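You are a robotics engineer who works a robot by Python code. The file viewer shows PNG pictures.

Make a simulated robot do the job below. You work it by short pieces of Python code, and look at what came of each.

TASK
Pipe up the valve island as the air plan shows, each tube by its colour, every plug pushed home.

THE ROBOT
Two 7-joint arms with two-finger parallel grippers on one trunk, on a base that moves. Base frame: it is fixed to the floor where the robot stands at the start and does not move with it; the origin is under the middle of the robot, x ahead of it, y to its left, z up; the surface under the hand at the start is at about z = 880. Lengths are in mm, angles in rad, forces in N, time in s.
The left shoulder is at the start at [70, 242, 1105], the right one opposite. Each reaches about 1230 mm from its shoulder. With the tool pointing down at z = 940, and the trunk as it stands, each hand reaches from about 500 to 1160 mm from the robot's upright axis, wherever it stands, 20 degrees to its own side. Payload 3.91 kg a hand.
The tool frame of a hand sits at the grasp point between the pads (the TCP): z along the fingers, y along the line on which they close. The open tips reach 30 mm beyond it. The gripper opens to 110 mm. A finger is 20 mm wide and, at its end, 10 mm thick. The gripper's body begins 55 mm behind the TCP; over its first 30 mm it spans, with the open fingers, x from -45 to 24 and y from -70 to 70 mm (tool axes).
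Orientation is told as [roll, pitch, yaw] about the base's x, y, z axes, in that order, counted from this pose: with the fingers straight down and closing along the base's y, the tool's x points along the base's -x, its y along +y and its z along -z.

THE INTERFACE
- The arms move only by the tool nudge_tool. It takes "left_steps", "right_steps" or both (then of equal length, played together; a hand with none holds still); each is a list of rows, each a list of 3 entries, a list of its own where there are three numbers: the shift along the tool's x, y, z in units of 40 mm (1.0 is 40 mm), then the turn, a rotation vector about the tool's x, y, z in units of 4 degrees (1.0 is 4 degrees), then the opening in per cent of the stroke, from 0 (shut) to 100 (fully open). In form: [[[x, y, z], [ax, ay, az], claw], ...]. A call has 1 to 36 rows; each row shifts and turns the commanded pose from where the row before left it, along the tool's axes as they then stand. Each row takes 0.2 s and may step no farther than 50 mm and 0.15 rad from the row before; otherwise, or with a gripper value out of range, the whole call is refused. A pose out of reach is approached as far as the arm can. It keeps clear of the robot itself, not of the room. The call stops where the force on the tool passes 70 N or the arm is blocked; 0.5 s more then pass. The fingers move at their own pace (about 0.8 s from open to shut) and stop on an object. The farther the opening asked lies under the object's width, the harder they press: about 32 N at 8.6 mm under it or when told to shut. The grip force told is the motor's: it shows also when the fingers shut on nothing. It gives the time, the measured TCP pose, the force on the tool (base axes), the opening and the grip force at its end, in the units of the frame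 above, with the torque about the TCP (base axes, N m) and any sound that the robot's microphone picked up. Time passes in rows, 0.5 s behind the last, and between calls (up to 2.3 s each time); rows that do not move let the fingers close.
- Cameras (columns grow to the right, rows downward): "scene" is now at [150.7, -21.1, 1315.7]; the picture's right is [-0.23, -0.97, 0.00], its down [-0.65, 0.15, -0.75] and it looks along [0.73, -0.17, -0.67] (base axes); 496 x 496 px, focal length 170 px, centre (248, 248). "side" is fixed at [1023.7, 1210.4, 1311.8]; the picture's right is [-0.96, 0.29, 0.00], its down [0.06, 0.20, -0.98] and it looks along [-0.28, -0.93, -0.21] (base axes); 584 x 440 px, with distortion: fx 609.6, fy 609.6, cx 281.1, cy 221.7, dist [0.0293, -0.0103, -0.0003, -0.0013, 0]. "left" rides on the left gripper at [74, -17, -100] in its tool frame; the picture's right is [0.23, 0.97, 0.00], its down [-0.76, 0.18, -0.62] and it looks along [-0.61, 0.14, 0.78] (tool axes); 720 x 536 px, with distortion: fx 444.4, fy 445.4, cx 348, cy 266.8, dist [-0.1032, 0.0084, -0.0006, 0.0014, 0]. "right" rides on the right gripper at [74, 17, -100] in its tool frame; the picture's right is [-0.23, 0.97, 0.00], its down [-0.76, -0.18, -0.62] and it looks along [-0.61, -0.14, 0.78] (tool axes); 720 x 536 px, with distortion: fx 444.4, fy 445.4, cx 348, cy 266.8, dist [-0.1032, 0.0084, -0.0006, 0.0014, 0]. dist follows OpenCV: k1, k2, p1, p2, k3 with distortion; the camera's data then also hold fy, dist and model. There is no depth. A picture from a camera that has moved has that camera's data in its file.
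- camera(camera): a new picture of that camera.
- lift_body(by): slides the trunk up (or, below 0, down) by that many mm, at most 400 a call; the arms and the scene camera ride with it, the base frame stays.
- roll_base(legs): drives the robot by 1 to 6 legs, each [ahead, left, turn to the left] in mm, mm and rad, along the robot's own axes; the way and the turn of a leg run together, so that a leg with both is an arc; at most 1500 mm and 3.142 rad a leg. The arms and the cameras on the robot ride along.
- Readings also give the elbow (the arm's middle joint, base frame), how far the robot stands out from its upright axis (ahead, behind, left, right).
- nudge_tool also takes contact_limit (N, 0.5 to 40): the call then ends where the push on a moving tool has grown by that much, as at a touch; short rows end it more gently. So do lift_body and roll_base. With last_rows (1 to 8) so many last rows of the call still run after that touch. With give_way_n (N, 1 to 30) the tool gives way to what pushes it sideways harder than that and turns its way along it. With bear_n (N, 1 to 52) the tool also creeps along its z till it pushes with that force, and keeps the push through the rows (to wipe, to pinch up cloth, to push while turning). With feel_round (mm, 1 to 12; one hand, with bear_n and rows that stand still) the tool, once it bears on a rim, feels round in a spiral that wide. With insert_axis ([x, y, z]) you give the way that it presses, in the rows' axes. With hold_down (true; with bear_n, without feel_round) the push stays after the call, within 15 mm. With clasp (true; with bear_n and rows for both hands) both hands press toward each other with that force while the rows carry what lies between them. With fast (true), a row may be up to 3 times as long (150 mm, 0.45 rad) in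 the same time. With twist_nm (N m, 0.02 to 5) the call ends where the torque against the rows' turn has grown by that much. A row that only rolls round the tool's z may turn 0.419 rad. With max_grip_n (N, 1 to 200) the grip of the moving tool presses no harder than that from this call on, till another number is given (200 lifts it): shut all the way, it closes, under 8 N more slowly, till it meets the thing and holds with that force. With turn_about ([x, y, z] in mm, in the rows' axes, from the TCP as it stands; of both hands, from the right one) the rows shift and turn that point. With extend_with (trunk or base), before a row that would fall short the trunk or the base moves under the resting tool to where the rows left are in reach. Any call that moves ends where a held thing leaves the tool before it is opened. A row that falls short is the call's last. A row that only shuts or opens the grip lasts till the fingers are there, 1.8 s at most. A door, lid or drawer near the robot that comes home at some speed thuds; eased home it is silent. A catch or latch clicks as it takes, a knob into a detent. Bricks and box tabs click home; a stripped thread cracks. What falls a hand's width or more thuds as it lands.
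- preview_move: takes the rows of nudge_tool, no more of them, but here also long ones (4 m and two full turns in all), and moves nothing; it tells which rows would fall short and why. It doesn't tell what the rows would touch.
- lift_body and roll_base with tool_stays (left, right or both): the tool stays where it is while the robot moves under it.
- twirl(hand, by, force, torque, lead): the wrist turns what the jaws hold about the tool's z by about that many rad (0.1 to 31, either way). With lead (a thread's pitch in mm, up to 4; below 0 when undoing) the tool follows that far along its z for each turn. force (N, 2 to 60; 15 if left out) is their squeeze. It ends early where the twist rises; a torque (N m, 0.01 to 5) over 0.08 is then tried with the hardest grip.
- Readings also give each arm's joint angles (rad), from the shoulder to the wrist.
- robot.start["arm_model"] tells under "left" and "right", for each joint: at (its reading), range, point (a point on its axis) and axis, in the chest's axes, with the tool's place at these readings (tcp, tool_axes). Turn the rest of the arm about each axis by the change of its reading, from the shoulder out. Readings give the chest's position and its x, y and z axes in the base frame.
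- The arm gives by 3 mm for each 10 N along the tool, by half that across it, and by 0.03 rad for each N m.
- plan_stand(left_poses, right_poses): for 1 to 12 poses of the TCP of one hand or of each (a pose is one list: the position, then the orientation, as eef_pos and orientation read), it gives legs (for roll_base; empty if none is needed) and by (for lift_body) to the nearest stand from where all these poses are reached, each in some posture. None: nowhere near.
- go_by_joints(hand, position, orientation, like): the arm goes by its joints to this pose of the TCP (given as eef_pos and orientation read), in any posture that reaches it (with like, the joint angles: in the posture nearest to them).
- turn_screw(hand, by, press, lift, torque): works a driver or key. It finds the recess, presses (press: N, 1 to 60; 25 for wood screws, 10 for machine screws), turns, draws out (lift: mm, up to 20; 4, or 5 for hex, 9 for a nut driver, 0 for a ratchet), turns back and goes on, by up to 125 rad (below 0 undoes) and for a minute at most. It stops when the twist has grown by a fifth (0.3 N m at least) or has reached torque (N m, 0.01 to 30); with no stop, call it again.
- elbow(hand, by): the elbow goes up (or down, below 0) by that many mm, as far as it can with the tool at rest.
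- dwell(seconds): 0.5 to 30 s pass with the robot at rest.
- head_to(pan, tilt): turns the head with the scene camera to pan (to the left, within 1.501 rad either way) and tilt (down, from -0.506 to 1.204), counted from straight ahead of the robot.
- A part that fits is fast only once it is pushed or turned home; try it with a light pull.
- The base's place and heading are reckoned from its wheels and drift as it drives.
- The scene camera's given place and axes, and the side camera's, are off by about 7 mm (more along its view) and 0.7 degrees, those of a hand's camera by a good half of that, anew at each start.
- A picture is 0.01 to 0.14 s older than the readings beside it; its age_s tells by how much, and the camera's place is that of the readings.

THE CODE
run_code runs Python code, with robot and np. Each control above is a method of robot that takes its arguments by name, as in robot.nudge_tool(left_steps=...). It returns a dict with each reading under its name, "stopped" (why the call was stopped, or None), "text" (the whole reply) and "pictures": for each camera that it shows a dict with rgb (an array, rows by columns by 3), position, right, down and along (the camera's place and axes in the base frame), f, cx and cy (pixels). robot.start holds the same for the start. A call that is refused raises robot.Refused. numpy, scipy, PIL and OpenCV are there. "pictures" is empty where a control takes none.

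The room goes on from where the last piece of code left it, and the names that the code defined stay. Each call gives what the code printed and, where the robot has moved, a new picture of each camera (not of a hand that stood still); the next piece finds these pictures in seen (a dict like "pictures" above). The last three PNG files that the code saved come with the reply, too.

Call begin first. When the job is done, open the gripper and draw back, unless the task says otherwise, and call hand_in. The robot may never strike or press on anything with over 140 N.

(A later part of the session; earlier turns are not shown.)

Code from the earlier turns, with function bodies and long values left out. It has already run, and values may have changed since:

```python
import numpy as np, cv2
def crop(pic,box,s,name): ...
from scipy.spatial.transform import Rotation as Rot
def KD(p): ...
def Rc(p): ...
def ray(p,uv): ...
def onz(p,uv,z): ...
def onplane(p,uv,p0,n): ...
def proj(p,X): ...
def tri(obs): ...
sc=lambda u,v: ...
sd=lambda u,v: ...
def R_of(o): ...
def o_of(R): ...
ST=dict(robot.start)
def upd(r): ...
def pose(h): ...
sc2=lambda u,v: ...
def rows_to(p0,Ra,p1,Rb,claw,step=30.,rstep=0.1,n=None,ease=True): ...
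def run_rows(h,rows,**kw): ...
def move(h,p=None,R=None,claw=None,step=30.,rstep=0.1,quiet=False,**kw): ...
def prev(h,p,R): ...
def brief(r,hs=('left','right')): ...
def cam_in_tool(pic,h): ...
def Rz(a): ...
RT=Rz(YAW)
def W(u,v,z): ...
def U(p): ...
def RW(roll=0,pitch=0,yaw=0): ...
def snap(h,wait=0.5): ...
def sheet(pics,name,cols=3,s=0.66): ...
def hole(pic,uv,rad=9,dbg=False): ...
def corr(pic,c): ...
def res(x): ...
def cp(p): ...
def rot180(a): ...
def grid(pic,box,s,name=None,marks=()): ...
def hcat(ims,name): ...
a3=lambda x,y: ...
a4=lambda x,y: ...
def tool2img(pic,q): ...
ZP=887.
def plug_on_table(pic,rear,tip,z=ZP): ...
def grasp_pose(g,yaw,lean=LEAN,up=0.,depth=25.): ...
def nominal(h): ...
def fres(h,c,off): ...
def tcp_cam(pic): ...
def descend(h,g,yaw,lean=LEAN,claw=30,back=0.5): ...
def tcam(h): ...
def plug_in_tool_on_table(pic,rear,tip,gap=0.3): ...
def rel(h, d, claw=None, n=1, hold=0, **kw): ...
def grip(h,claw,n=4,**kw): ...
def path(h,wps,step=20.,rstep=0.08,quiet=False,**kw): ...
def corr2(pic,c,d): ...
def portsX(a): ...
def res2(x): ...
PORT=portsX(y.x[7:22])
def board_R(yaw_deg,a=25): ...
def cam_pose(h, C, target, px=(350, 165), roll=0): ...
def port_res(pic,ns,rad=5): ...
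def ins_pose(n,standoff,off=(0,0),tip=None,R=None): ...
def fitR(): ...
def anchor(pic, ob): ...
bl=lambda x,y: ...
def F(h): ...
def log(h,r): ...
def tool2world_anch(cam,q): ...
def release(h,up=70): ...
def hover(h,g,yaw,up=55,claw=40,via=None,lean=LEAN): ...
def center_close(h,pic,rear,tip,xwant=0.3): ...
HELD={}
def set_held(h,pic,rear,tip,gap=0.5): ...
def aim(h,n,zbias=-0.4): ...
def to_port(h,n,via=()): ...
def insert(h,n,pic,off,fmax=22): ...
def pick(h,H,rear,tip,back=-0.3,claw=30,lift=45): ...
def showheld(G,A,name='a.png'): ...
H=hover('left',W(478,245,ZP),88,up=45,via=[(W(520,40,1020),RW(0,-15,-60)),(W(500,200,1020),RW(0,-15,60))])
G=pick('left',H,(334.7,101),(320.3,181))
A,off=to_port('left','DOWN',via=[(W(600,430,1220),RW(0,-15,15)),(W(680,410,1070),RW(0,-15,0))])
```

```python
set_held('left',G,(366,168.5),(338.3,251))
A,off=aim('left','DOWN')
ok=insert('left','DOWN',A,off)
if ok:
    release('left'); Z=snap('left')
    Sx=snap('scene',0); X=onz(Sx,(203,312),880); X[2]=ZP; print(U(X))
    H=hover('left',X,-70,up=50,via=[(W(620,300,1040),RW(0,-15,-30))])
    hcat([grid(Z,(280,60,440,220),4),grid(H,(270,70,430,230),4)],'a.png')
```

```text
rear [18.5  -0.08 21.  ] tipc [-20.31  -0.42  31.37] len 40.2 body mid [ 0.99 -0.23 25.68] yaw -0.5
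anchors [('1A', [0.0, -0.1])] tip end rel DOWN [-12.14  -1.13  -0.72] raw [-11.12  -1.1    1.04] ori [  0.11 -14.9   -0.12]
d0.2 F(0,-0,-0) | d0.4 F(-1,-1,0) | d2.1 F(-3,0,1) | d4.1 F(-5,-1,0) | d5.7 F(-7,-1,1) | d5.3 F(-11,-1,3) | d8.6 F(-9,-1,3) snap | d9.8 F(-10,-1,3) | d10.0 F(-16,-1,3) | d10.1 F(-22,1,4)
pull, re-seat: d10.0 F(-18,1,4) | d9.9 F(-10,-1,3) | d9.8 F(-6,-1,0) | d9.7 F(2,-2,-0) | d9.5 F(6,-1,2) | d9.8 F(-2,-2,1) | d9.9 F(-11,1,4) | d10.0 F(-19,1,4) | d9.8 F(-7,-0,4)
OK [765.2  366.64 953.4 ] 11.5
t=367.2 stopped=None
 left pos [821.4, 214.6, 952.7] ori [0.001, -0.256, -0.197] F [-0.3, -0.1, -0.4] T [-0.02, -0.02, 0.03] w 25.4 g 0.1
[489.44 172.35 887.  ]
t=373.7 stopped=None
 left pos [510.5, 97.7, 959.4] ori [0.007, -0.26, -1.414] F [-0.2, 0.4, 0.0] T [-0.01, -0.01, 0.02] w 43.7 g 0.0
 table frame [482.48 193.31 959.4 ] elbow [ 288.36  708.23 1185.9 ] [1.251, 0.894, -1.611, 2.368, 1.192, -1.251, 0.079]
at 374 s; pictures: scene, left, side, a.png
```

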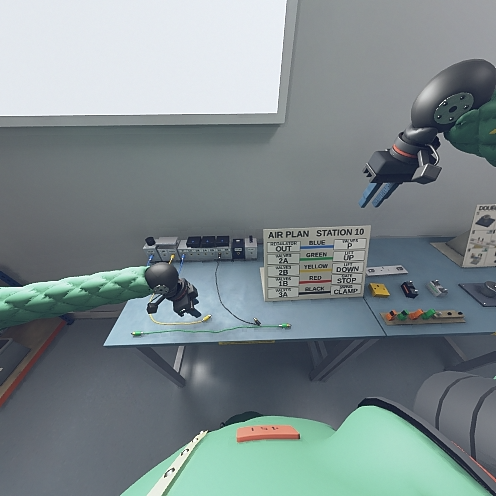

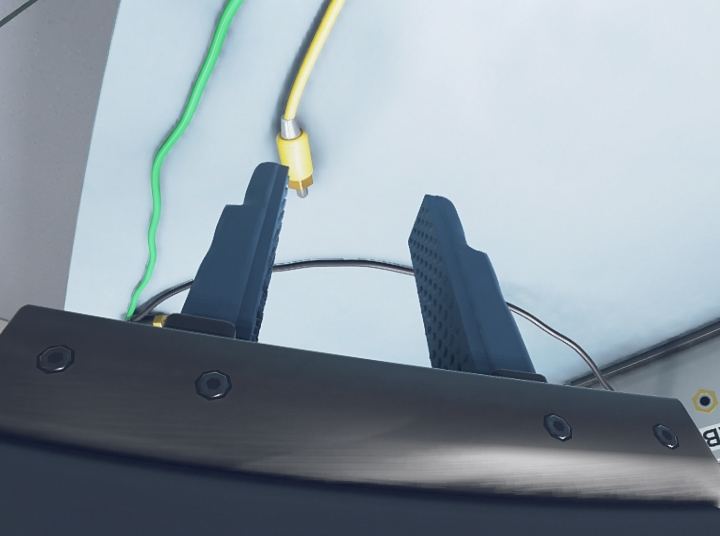

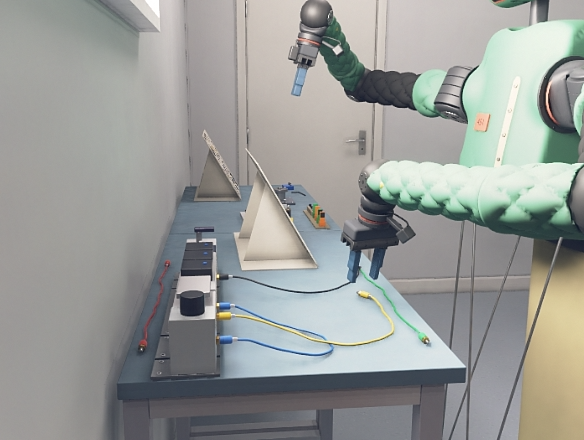

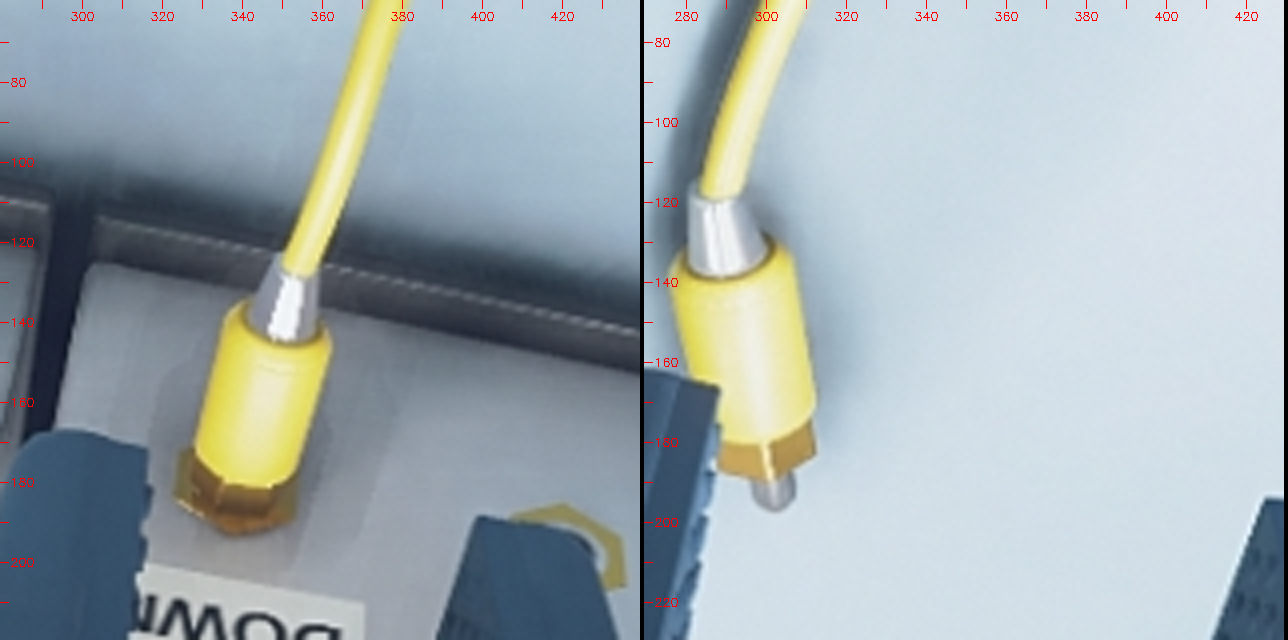

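```python
def refresh(h,H,rear,tip):
    N=snap(h)
    g0=cv2.cvtColor(H['rgb'],cv2.COLOR_RGB2GRAY);g1=cv2.cvtColor(N['rgb'],cv2.COLOR_RGB2GRAY)
    pts=np.array([rear,tip],np.float32).reshape(-1,1,2)
    q,st,er=cv2.calcOpticalFlowPyrLK(g0,g1,pts,None,winSize=(21,21),maxLevel=2)
    q=q.reshape(-1,2); print('moved px',q-pts.reshape(-1,2),st.ravel())
    return N,tuple(q[0]),tuple(q[1])
G=pick('left',*refresh('left',H,(287.5,116.5),(302,191.5)))
if G is not None:
    A,off=to_port('left','2B',via=[(W(540,185,1010),RW(0,-15,-35)),(W(660,185,1010),RW(0,-15,0))])
    showheld(G,A)
```

```text
moved px [[-0.15 -0.09]
 [-0.21 -0.17]] [1 1]
plug body [470.59 160.09 887.  ] yaw -54.0 len 40.5
t=380.3 stopped=stopped in row 15 (left hand): the force on the tool changed by as much as was asked; the commanded pose now lies on the row's line, as far along as the tool got
 left pos [491.1, 73.3, 911.5] ori [-0.003, -0.262, -1.136] F [0.2, -0.8, 0.6] T [-0.03, 0.0, -0.02] w 32.5 g 0.0
want [466.81 165.29 912.11] at [468.09 165.66 911.5 ]
t=383.4 stopped=None
 left pos [490.9, 73.7, 911.6] ori [-0.002, -0.257, -1.136] F [0.1, -0.2, 0.2] T [0.03, 0.01, 0.02] w 12.3 g 9.6
t=384.3 stopped=None
 left pos [490.8, 72.8, 911.5] ori [0.006, -0.259, -1.139] F [-0.1, -0.5, 0.5] T [0.02, 0.01, 0.03] w 11.8 g 29.3
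t=390.4 stopped=None
 left pos [740.4, 28.2, 964.0] ori [-0.004, -0.256, -0.186] F [0.6, -0.2, -1.2] T [-0.02, 0.01, 0.03] w 11.8 g 29.6
 table frame [721.42 168.96 964.  ] elbow [ 408.89  602.8  1156.1 ] [1.246, 0.59, -1.464, 1.906, 1.056, -1.466, 1.124]
anchors [('1A', [0.1, 0.2]), ('1B', [-0.0, 0.1]), ('3B', [-0.1, -0.2])] tip end rel 2B [-9.54 -2.14 -0.91] raw [-8.23 -1.57 -1.29] ori [ -0.23 -15.07  -0.23]
at 393 s; pictures: scene, left, side, a.png
```

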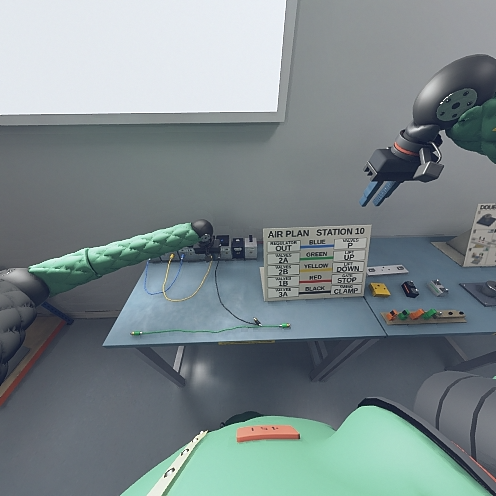

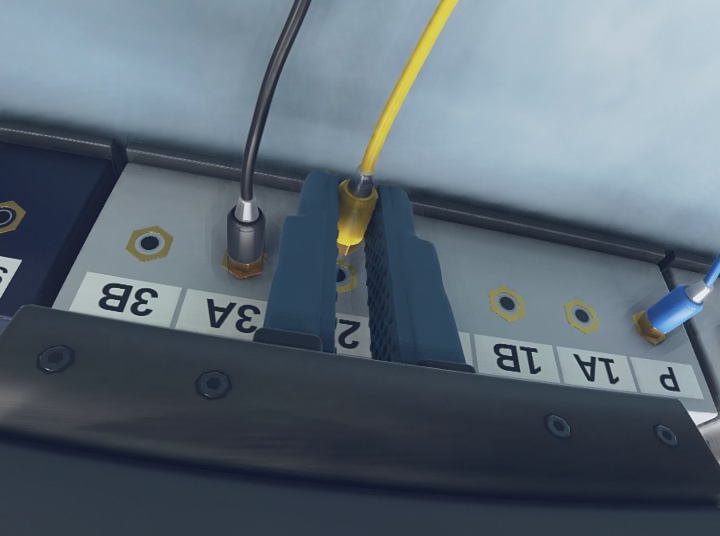

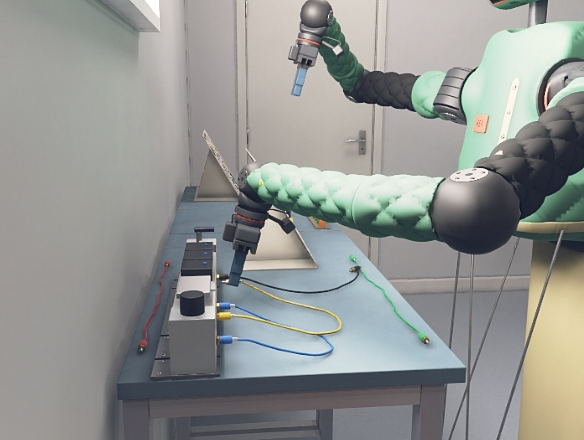

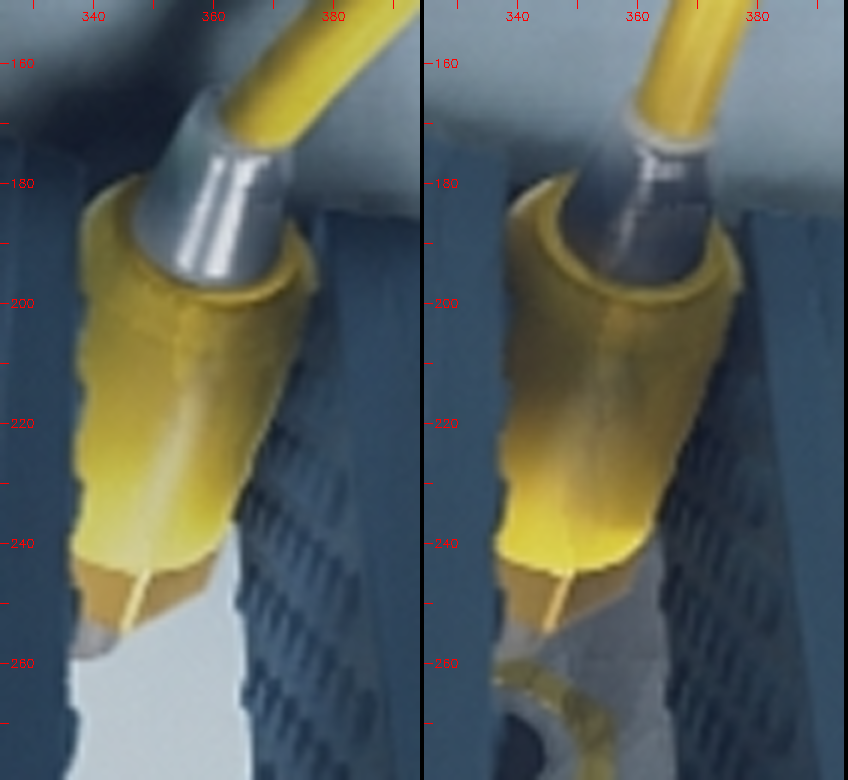

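```python
set_held('left',G,(365.5,169),(338,252))
A,off=aim('left','2B')
ok=insert('left','2B',A,off)
if ok:
    release('left'); Z=snap('left')
    Sx=snap('scene',0); X=onz(Sx,(257,321),880); X[2]=ZP; print(U(X))
    H=hover('left',X,-45,up=70,via=[(W(620,120,1050),RW(0,-15,-20))])
    hcat([grid(Z,(280,60,440,220),4),grid(H,(270,50,430,210),4)],'a.png')
```

```text
rear [18.27 -0.18 21.08] tipc [-20.83  -0.42  31.44] len 40.4 body mid [ 0.63 -0.29 25.76] yaw -0.4
anchors [('1A', [0.1, 0.2]), ('1B', [-0.0, 0.0]), ('3B', [-0.1, -0.2])] tip end rel 2B [-10.17  -2.05  -0.84] raw [-8.93 -1.53 -1.25] ori [ -0.23 -15.07  -0.23]
d-3.2 F(-0,0,-0) | d-1.3 F(0,0,-0) | d1.1 F(-2,-0,-2) | d0.8 F(-4,-1,-2) | d4.2 F(-8,-1,-1) | d5.2 F(-12,-1,-1) | d7.3 F(-9,-1,-1) | d8.9 F(-9,-1,-1) snap | d9.4 F(-14,-1,-1) | d9.3 F(-21,0,-1) | d9.3 F(-26,-1,-0)
pull, re-seat: d9.2 F(-20,-2,-0) | d9.0 F(-9,-1,-1) | d8.9 F(-6,-1,-1) | d8.9 F(-2,-1,-1) | d8.8 F(2,-2,-2) | d7.9 F(5,-3,-2) | d8.0 F(-1,-2,-3) | d8.2 F(-8,-1,-2) | d8.4 F(-17,0,-1) | d8.1 F(-7,-0,-1)
OK [765.21 169.52 953.1 ] 11.8
t=414.9 stopped=None
 left pos [783.5, 20.3, 953.3] ori [-0.002, -0.254, -0.196] F [0.0, -0.7, -0.1] T [-0.01, 0.01, 0.01] w 25.8 g 0.1
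[443.93 -39.13 887.  ]
t=421.7 stopped=None
 left pos [416.0, -102.1, 978.3] ori [0.0, -0.269, -0.972] F [0.2, 0.3, 0.5] T [0.02, 0.0, -0.02] w 43.6 g 0.1
 table frame [427.84 -20.85 978.3 ] elbow [ 464.04  508.79 1123.1 ] [1.218, 0.382, -1.627, 2.389, 0.976, -1.541, 1.012]
at 422 s; pictures: scene, left, side, a.png
```

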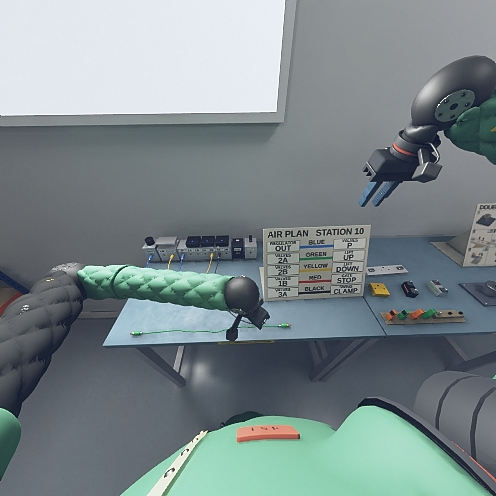

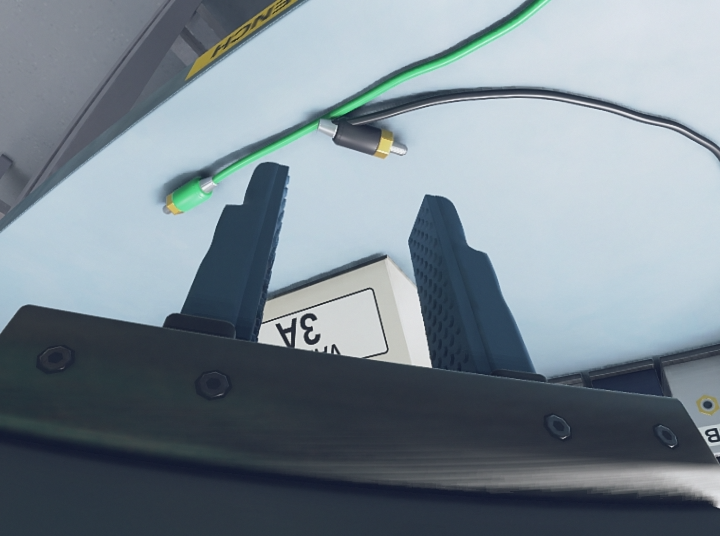

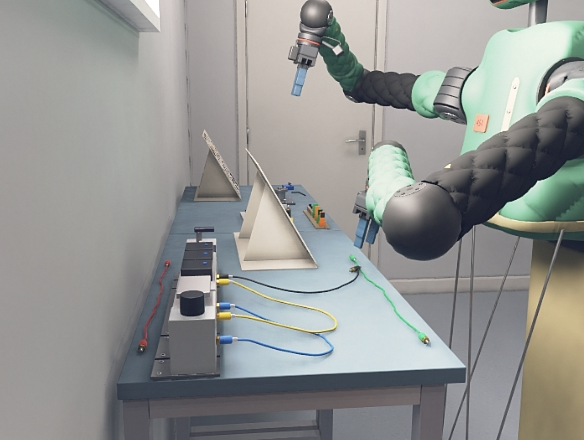

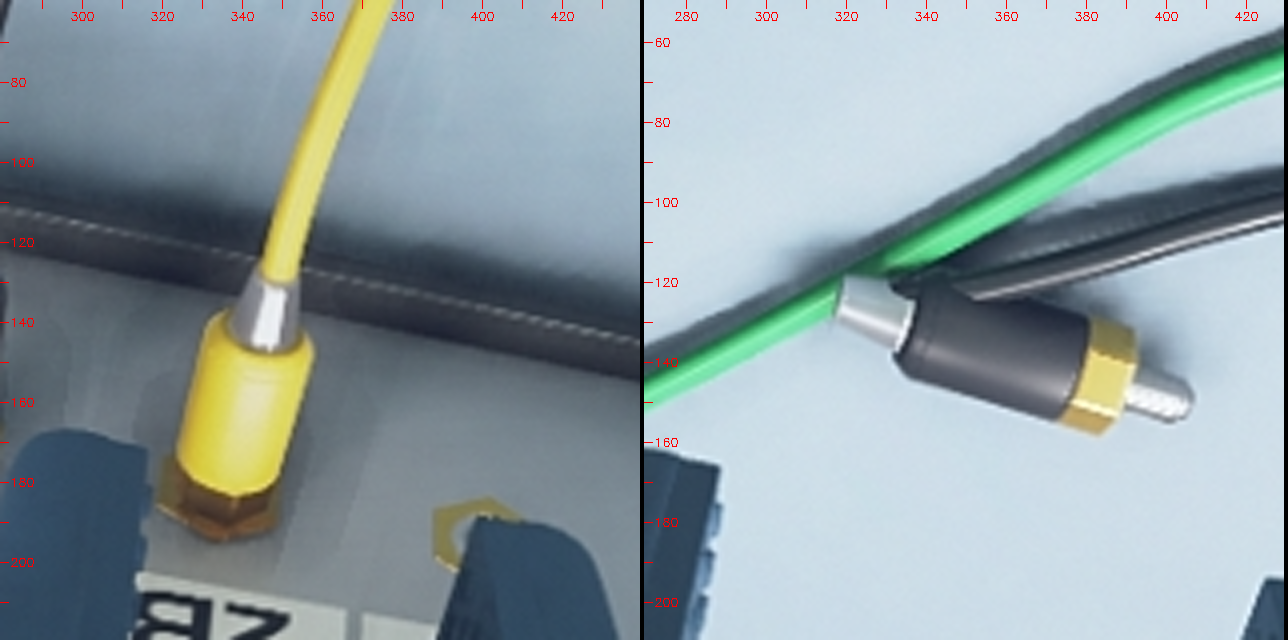

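```python
N,rear,tip=refresh('left',H,(318.5,123.5),(401.5,149.5))
g,yw=plug_on_table(N,rear,tip)
for uv in [(352,122),(400,110),(450,97),(500,92)]: print('black tube',U(onz(cp(N),uv,883)))
for uv in [(280,143),(330,116),(400,75)]: print('green tube',U(onz(cp(N),uv,883)))
p,R=grasp_pose(g,yw,up=40); prev('left',p,R)
move('left',p,R,claw=20)
H2=snap('left'); grid(H2,(250,60,450,260),4,'a.png')
print(ST['left_joint angles'],U(ST['left_elbow']))
```

```text
moved px [[-0.67  0.2 ]
 [-0.7   0.18]] [1 1]
plug body [448.35 -39.41 887.  ] yaw 38.8 len 40.9
black tube [443.38 -38.78 883.  ]
black tube [448.83 -16.85 883.  ]
black tube [453.79   4.98 883.  ]
black tube [462.01  24.62 883.  ]
green tube [435.61 -75.29 883.  ]
green tube [435.53 -45.71 883.  ]
green tube [433.76  -8.98 883.  ]
every row is in reach
t=426.8 stopped=None
 left pos [418.8, -132.4, 948.3] ori [0.002, -0.26, 0.481] F [0.2, -0.6, 0.1] T [-0.02, 0.05, 0.0] w 21.3 g 0.1
[1.316, 0.168, -1.763, 2.243, 1.082, -1.772, 2.571] [ 521.7   403.97 1160.8 ]
at 427 s; pictures: scene, left, side, a.png
```

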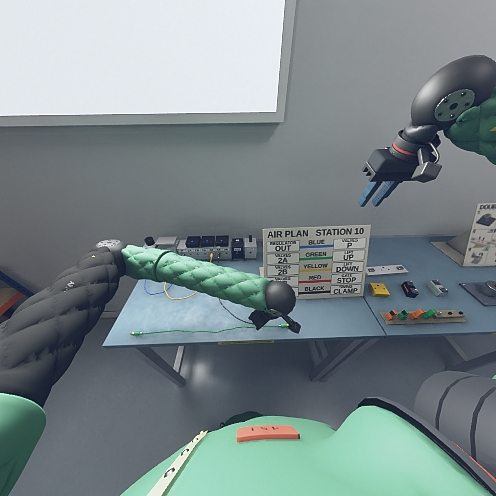

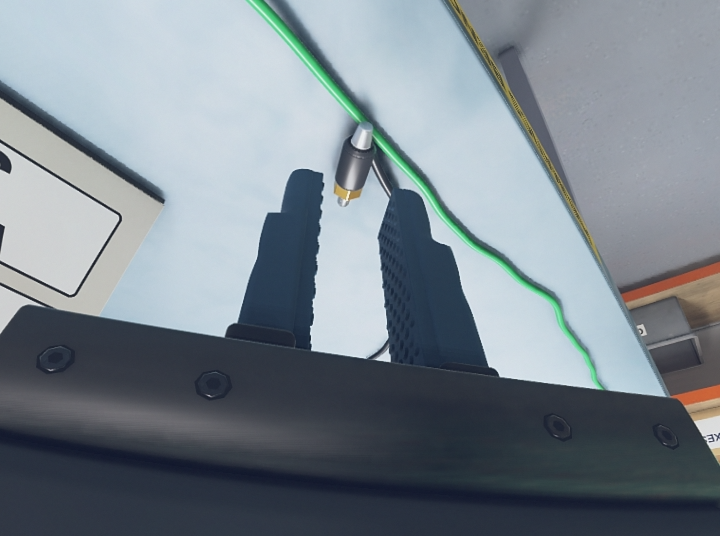

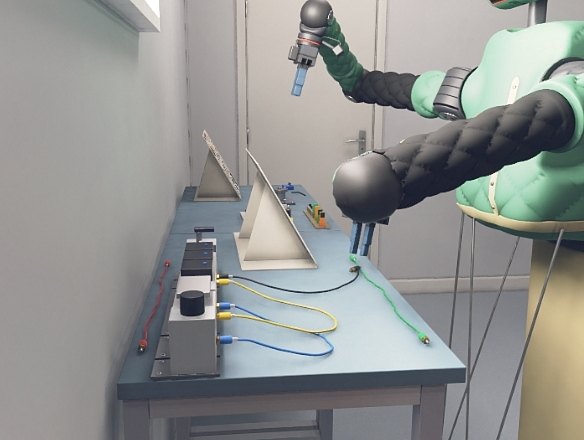

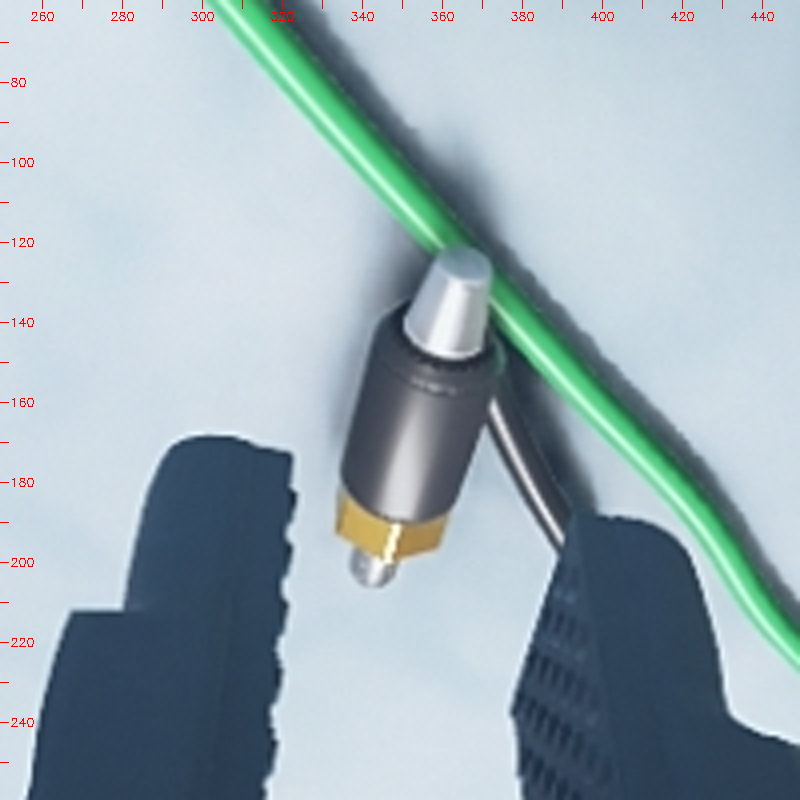

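```python
g,yw=plug_on_table(H2,(365.5,126),(342.3,200))
d=W(np.cos(np.radians(yw)),np.sin(np.radians(yw)),0); lat=np.cross([0,0,1],d)
gs=g+d*27.5-lat*0.7
p,R=grasp_pose(gs,yw,depth=26); move('left',p+[0,0,25],R,claw=11,quiet=True)
descend('left',gs,yw,back=0,claw=11)
Dn=snap('left'); grid(Dn,(290,70,430,230),5,'a.png')
```

```text
plug body [448.53 -39.23 887.  ] yaw 37.6 len 39.3
t=432.8 stopped=stopped in row 17 (left hand): the force on the tool changed by as much as was asked; the commanded pose now lies on the row's line, as far along as the tool got
 left pos [451.7, -114.6, 912.3] ori [-0.001, -0.267, 0.462] F [0.0, 0.5, 0.8] T [0.01, 0.01, 0.04] w 11.4 g 0.4
want [465.41 -27.11 912.11] at [465.27 -26.31 912.3 ]
at 433 s; pictures: scene, left, side, a.png
```

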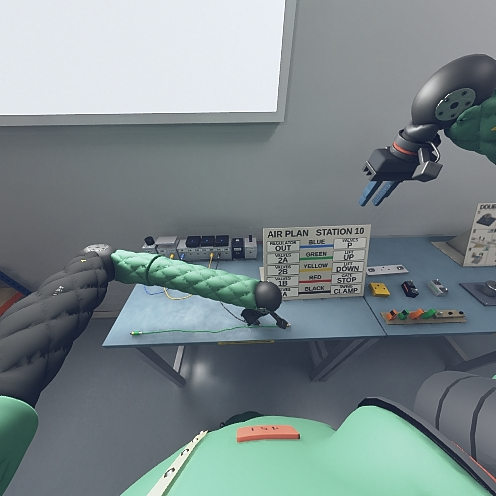

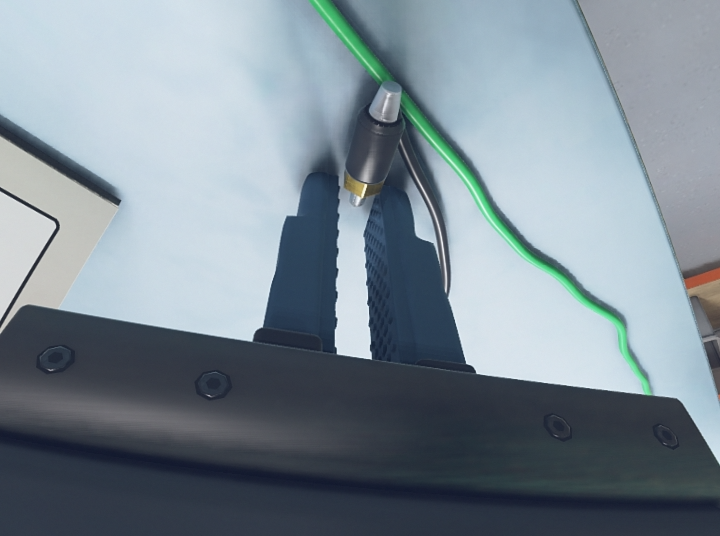

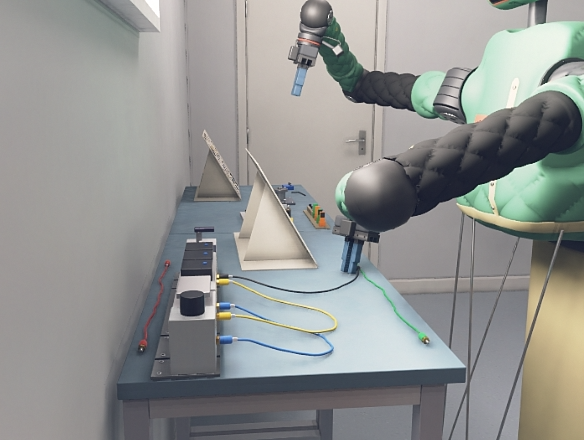

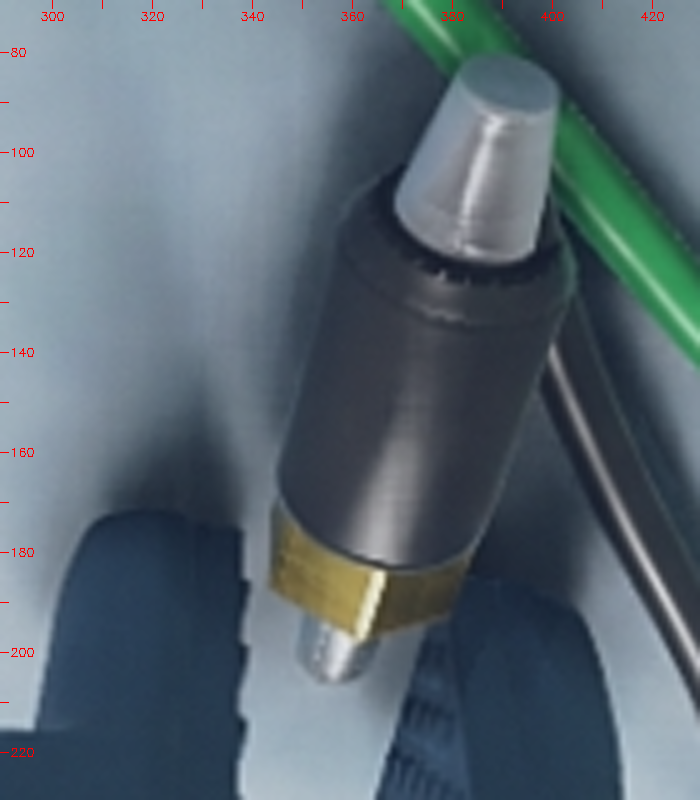

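```python
a,b=plug_in_tool_on_table(Dn,(391,86),(356.5,199))
rel('left',[0,0,0.3]); grip('left',0,n=6,max_grip_n=18)
p0,R0_=pose('left')
r=rel('left',[6,5,8],n=3); brief(r,['left'])
Q=snap('left'); grid(Q,(290,70,430,230),4,'a.png')
```

```text
rear [45.28 -0.62 13.41] tipc [ 6.16  0.01 24.11] len 40.6 body mid [27.63 -0.34 18.23] yaw 0.9
t=435.6 stopped=None
 left pos [451.6, -114.8, 912.1] ori [0.003, -0.263, 0.461] F [0.2, -0.6, -0.4] T [0.01, -0.03, -0.02] w 4.3 g 19.6
t=436.8 stopped=None
 left pos [457.4, -111.1, 921.2] ori [0.003, -0.263, 0.461] F [-0.3, -0.1, 0.3] T [-0.01, 0.0, -0.04] w 4.3 g 18.9
at 437 s; pictures: scene, left, side, a.png
```

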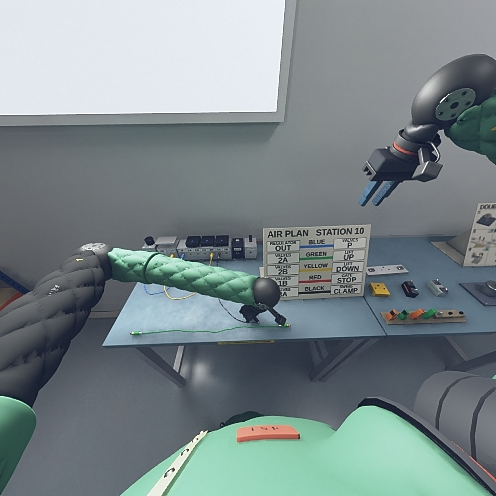

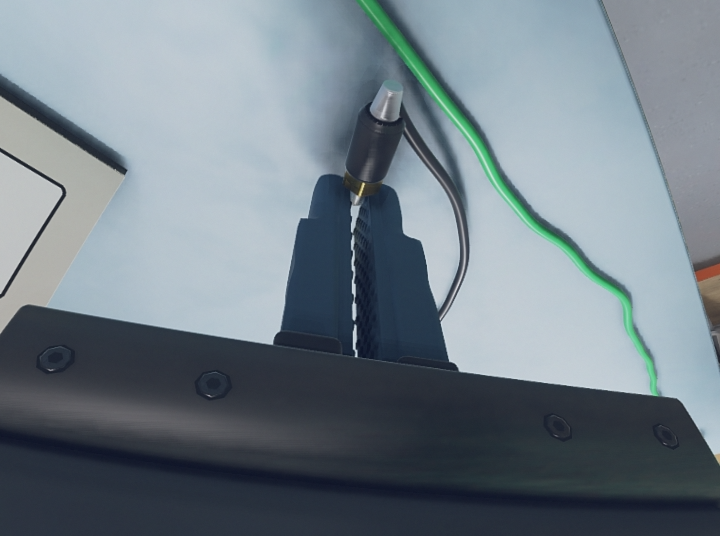

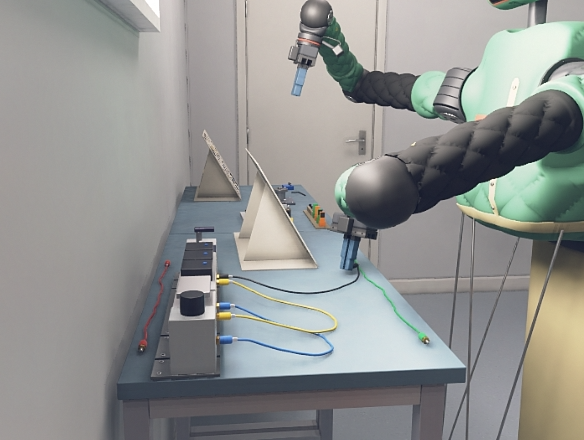

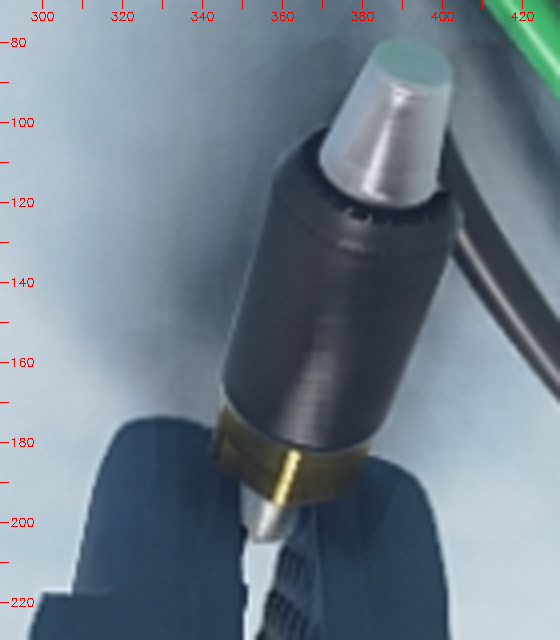

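```python
r=path('left',[(W(495,-15,925),RW(0,-15,-15)),(W(545,20,922),RW(0,-15,-65))],step=8,rstep=0.07)
r=move('left',W(545,20,907),step=1.2,contact_limit=3,quiet=True)
Q=snap('left')
grip('left',26,n=3,max_grip_n=200)
d=W(np.cos(np.radians(-65)),np.sin(np.radians(-65)),0)
r=rel('left',U(-d*28)+[0,0,0.5],n=5); 
Dn=snap('left')
hcat([grid(Q,(290,20,450,230),3),grid(Dn,(280,120,440,280),4)],'a.png')
```

```text
t=443.4 stopped=None
 left pos [539.8, -85.0, 923.0] ori [0.005, -0.26, -1.333] F [0.4, -0.7, -0.4] T [0.0, 0.02, 0.02] w 4.3 g 18.3
 table frame [546.1   19.56 923.  ] elbow [ 489.47  527.89 1297.3 ] [1.59, 0.408, -2.012, 2.149, 1.187, -0.969, 0.52]
t=446.6 stopped=stopped in row 13 (left hand): the force on the tool changed by as much as was asked; the commanded pose now lies on the row's line, as far along as the tool got
 left pos [538.0, -84.8, 911.5] ori [0.003, -0.26, -1.333] F [-1.2, 0.3, 0.5] T [0.0, 0.01, 0.0] w 4.3 g 18.7
t=448.1 stopped=None
 left pos [539.0, -84.4, 911.1] ori [0.003, -0.258, -1.333] F [1.1, -0.1, 1.1] T [-0.01, 0.05, 0.03] w 28.0 g 0.0
at 450 s; pictures: scene, left, side, a.png
```

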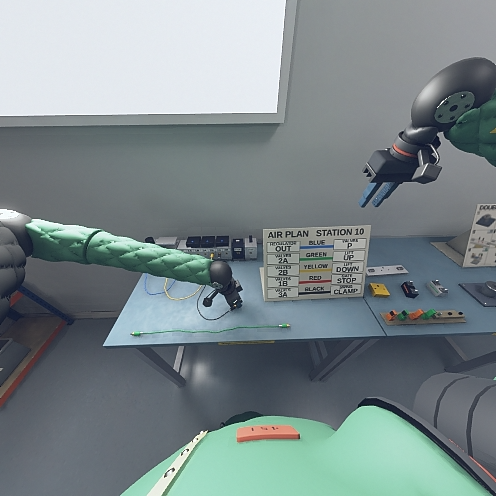

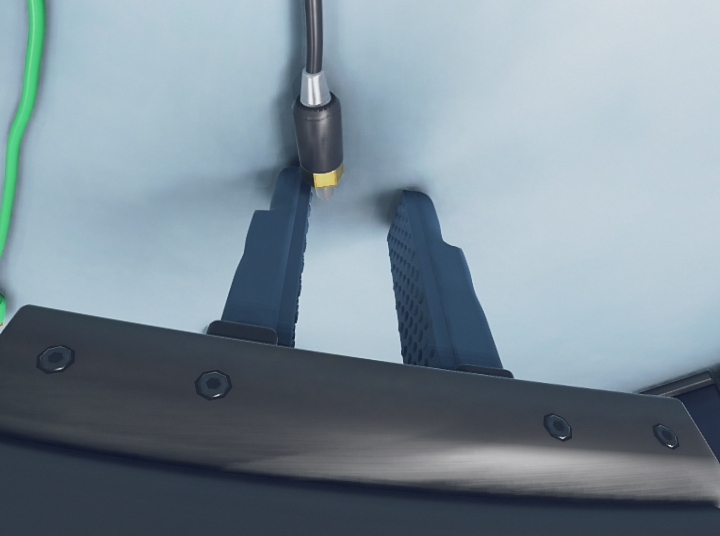

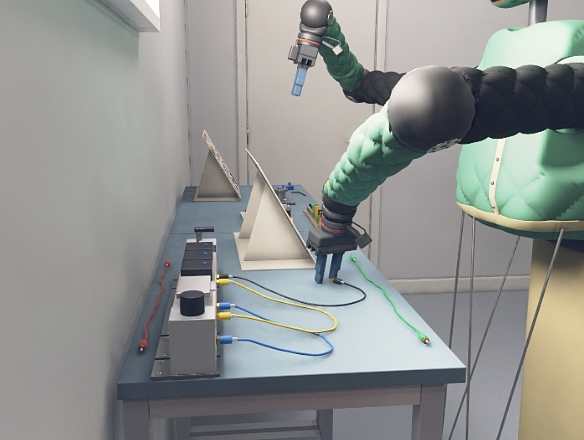

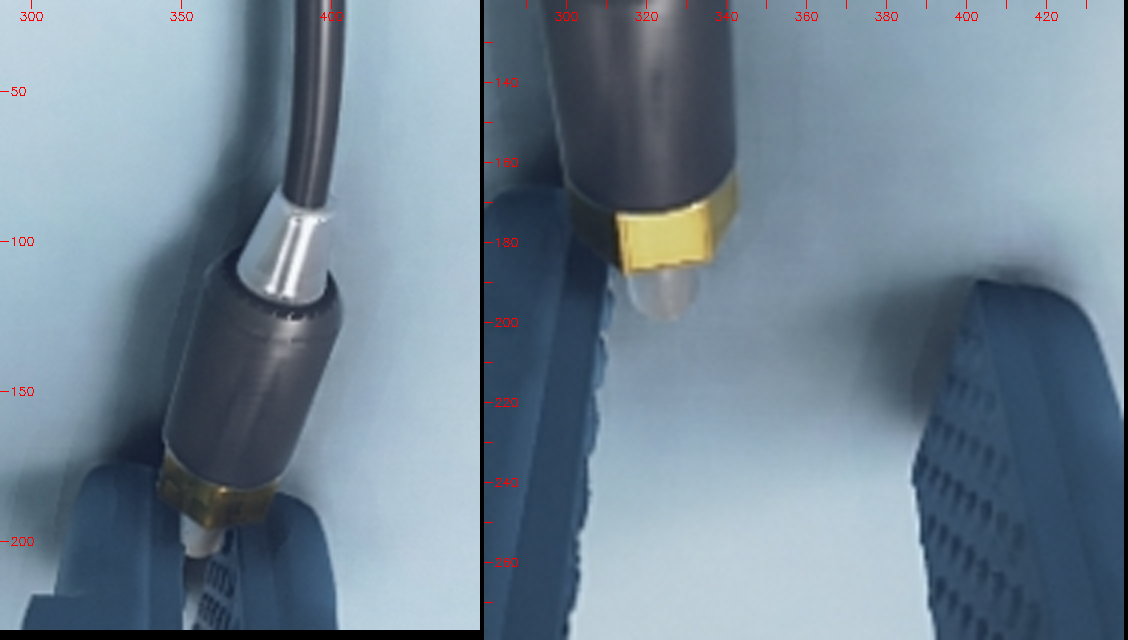

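```python
grip('left',65,n=3)
Dn=snap('left',1.5)
grid(Dn,(220,30,420,230),4,'a.png')
```

```text
t=451.3 stopped=None
 left pos [532.4, -57.6, 912.1] ori [-0.002, -0.265, -1.329] F [0.2, -0.5, 0.1] T [-0.02, 0.02, 0.03] w 71.4 g 0.1
at 453 s; pictures: scene, left, side, a.png
```

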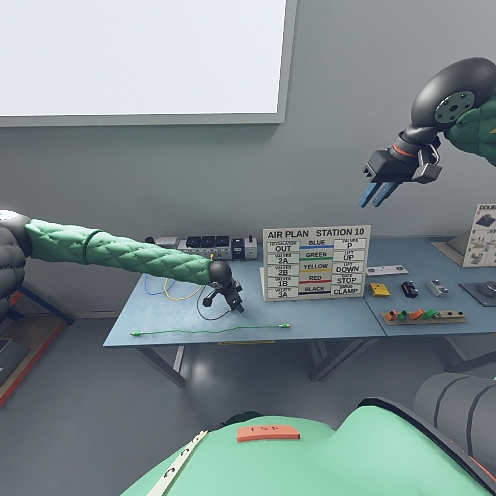

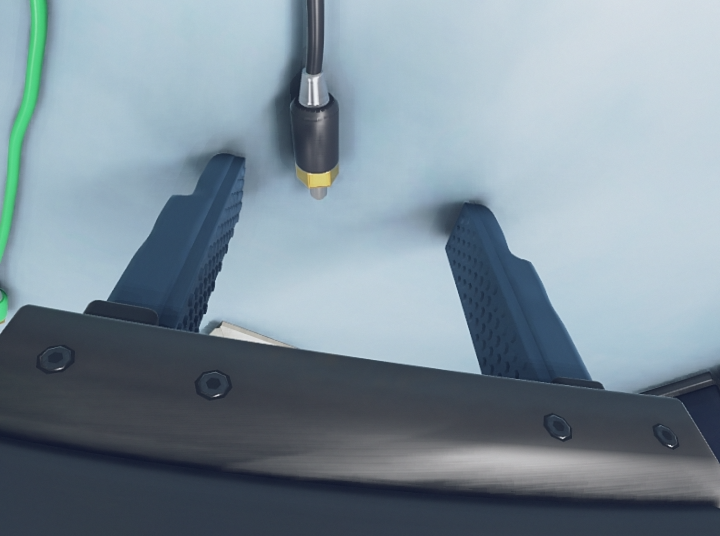

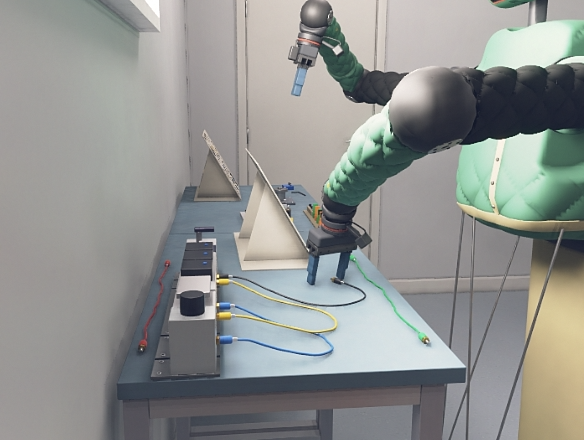

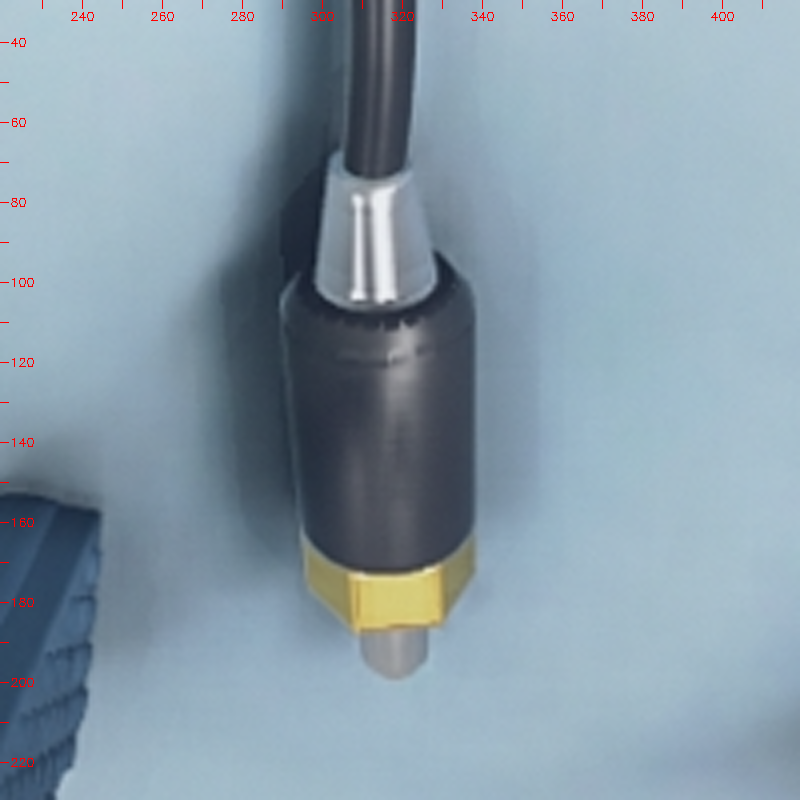

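```python
N,rear,tip=refresh('left',Dn,(311.7,69),(318,190.5))
rel('left',[0,0,22],n=3)
G=pick('left',N,rear,tip)
Rup=RW(0,-15,0)
Rroll=RT@Rot.from_euler('x',-10,degrees=True).as_matrix()@R_of(np.radians([0,-15,0]))
if G is not None:
    Rins=Rroll
    path('left',[(W(620,60,1000),RW(0,-15,-15)),(ins_pose('CLAMP',35,(30,12),tip=HELD['left']['end']),Rins)],step=15)
    B=snap('left')
    for uv in [(0,0)]: pass
```

```text
moved px [[-0.1  -0.43]
 [-0.31  0.23]] [1 1]
plug body [509.37  56.77 887.  ] yaw -53.7 len 40.8
t=459.7 stopped=stopped in row 14 (left hand): the force on the tool changed by as much as was asked; the commanded pose now lies on the row's line, as far along as the tool got
 left pos [508.8, -35.7, 912.4] ori [-0.006, -0.261, -1.128] F [-0.5, -1.0, 0.7] T [-0.01, -0.01, -0.01] w 32.5 g 0.0
want [505.57  61.96 912.11] at [506.26  62.04 912.4 ]
t=462.9 stopped=None
 left pos [507.4, -36.4, 912.7] ori [-0.009, -0.256, -1.127] F [-0.4, -1.1, 0.7] T [0.0, 0.01, -0.07] w 12.3 g 10.4
t=463.8 stopped=None
 left pos [507.6, -36.2, 912.7] ori [0.001, -0.258, -1.129] F [0.0, -0.2, 1.2] T [-0.02, -0.01, -0.01] w 11.6 g 30.1
t=469.8 stopped=None
 left pos [708.8, -131.7, 962.2] ori [-0.181, -0.256, -0.151] F [0.3, -0.1, -0.3] T [0.02, -0.04, -0.01] w 11.6 g 30.2
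 table frame [720.91   5.97 962.2 ] elbow [ 502.91  496.99 1273.4 ] [1.536, 0.351, -1.82, 1.84, 1.225, -1.1, 1.417]
at 470 s; pictures: scene, left, side
```

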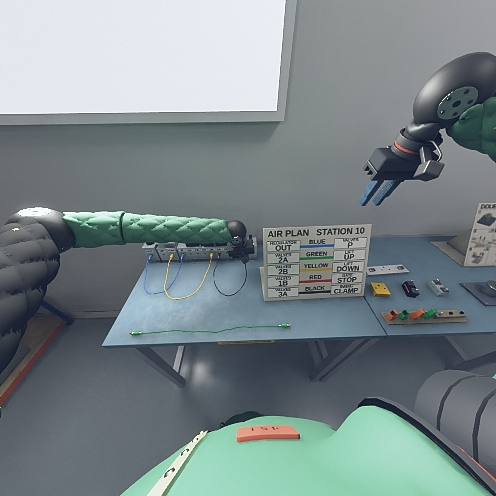

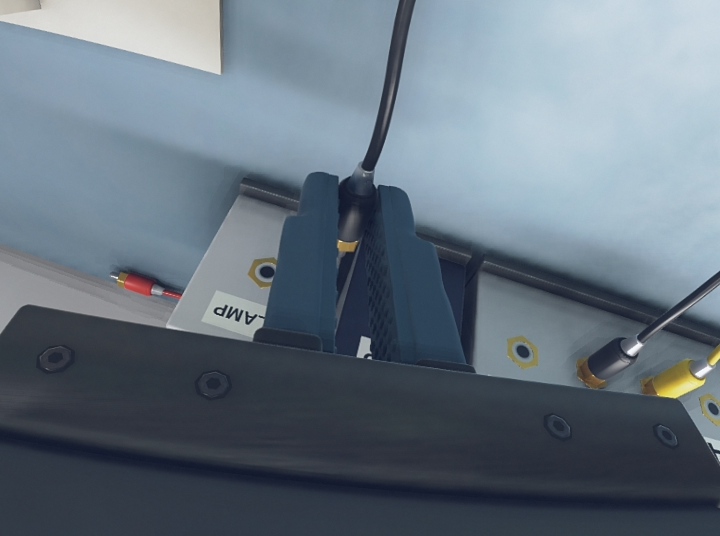

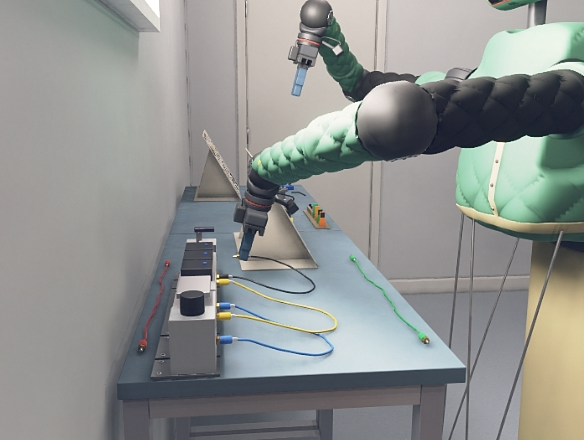

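```python
e=HELD['left']['end']
r=move('left',ins_pose('CLAMP',22,(0,3),tip=e),Rins,step=5,contact_limit=3,quiet=True)
r=move('left',ins_pose('CLAMP',10,tip=e),Rins,step=4,contact_limit=3)
A,off=aim('left','CLAMP')
def circ(cam,n,r=3.3):
    return [proj(cam,PORT[n]+RT@np.array([0,r*np.cos(t),r*np.sin(t)])) for t in np.linspace(0,2*np.pi,8,endpoint=False)]
hcat([grid(G,(325,150,395,290),6),grid(A,(325,150,395,290),6,marks=circ(A['cam'],'CLAMP'))],'a.png')
```

```text
t=473.9 stopped=None
 left pos [726.6, -164.7, 952.8] ori [-0.187, -0.258, -0.141] F [0.4, 0.0, -1.5] T [0.01, 0.0, -0.02] w 11.6 g 30.2
anchors [('3B', [-0.2, 0.1]), ('STOP', [0.1, -0.1])] tip end rel CLAMP [-9.96 -0.88 -0.28] raw [-10.64   0.9    1.23] ori [-10.71 -14.78   2.92]
at 474 s; pictures: scene, left, side, a.png
```

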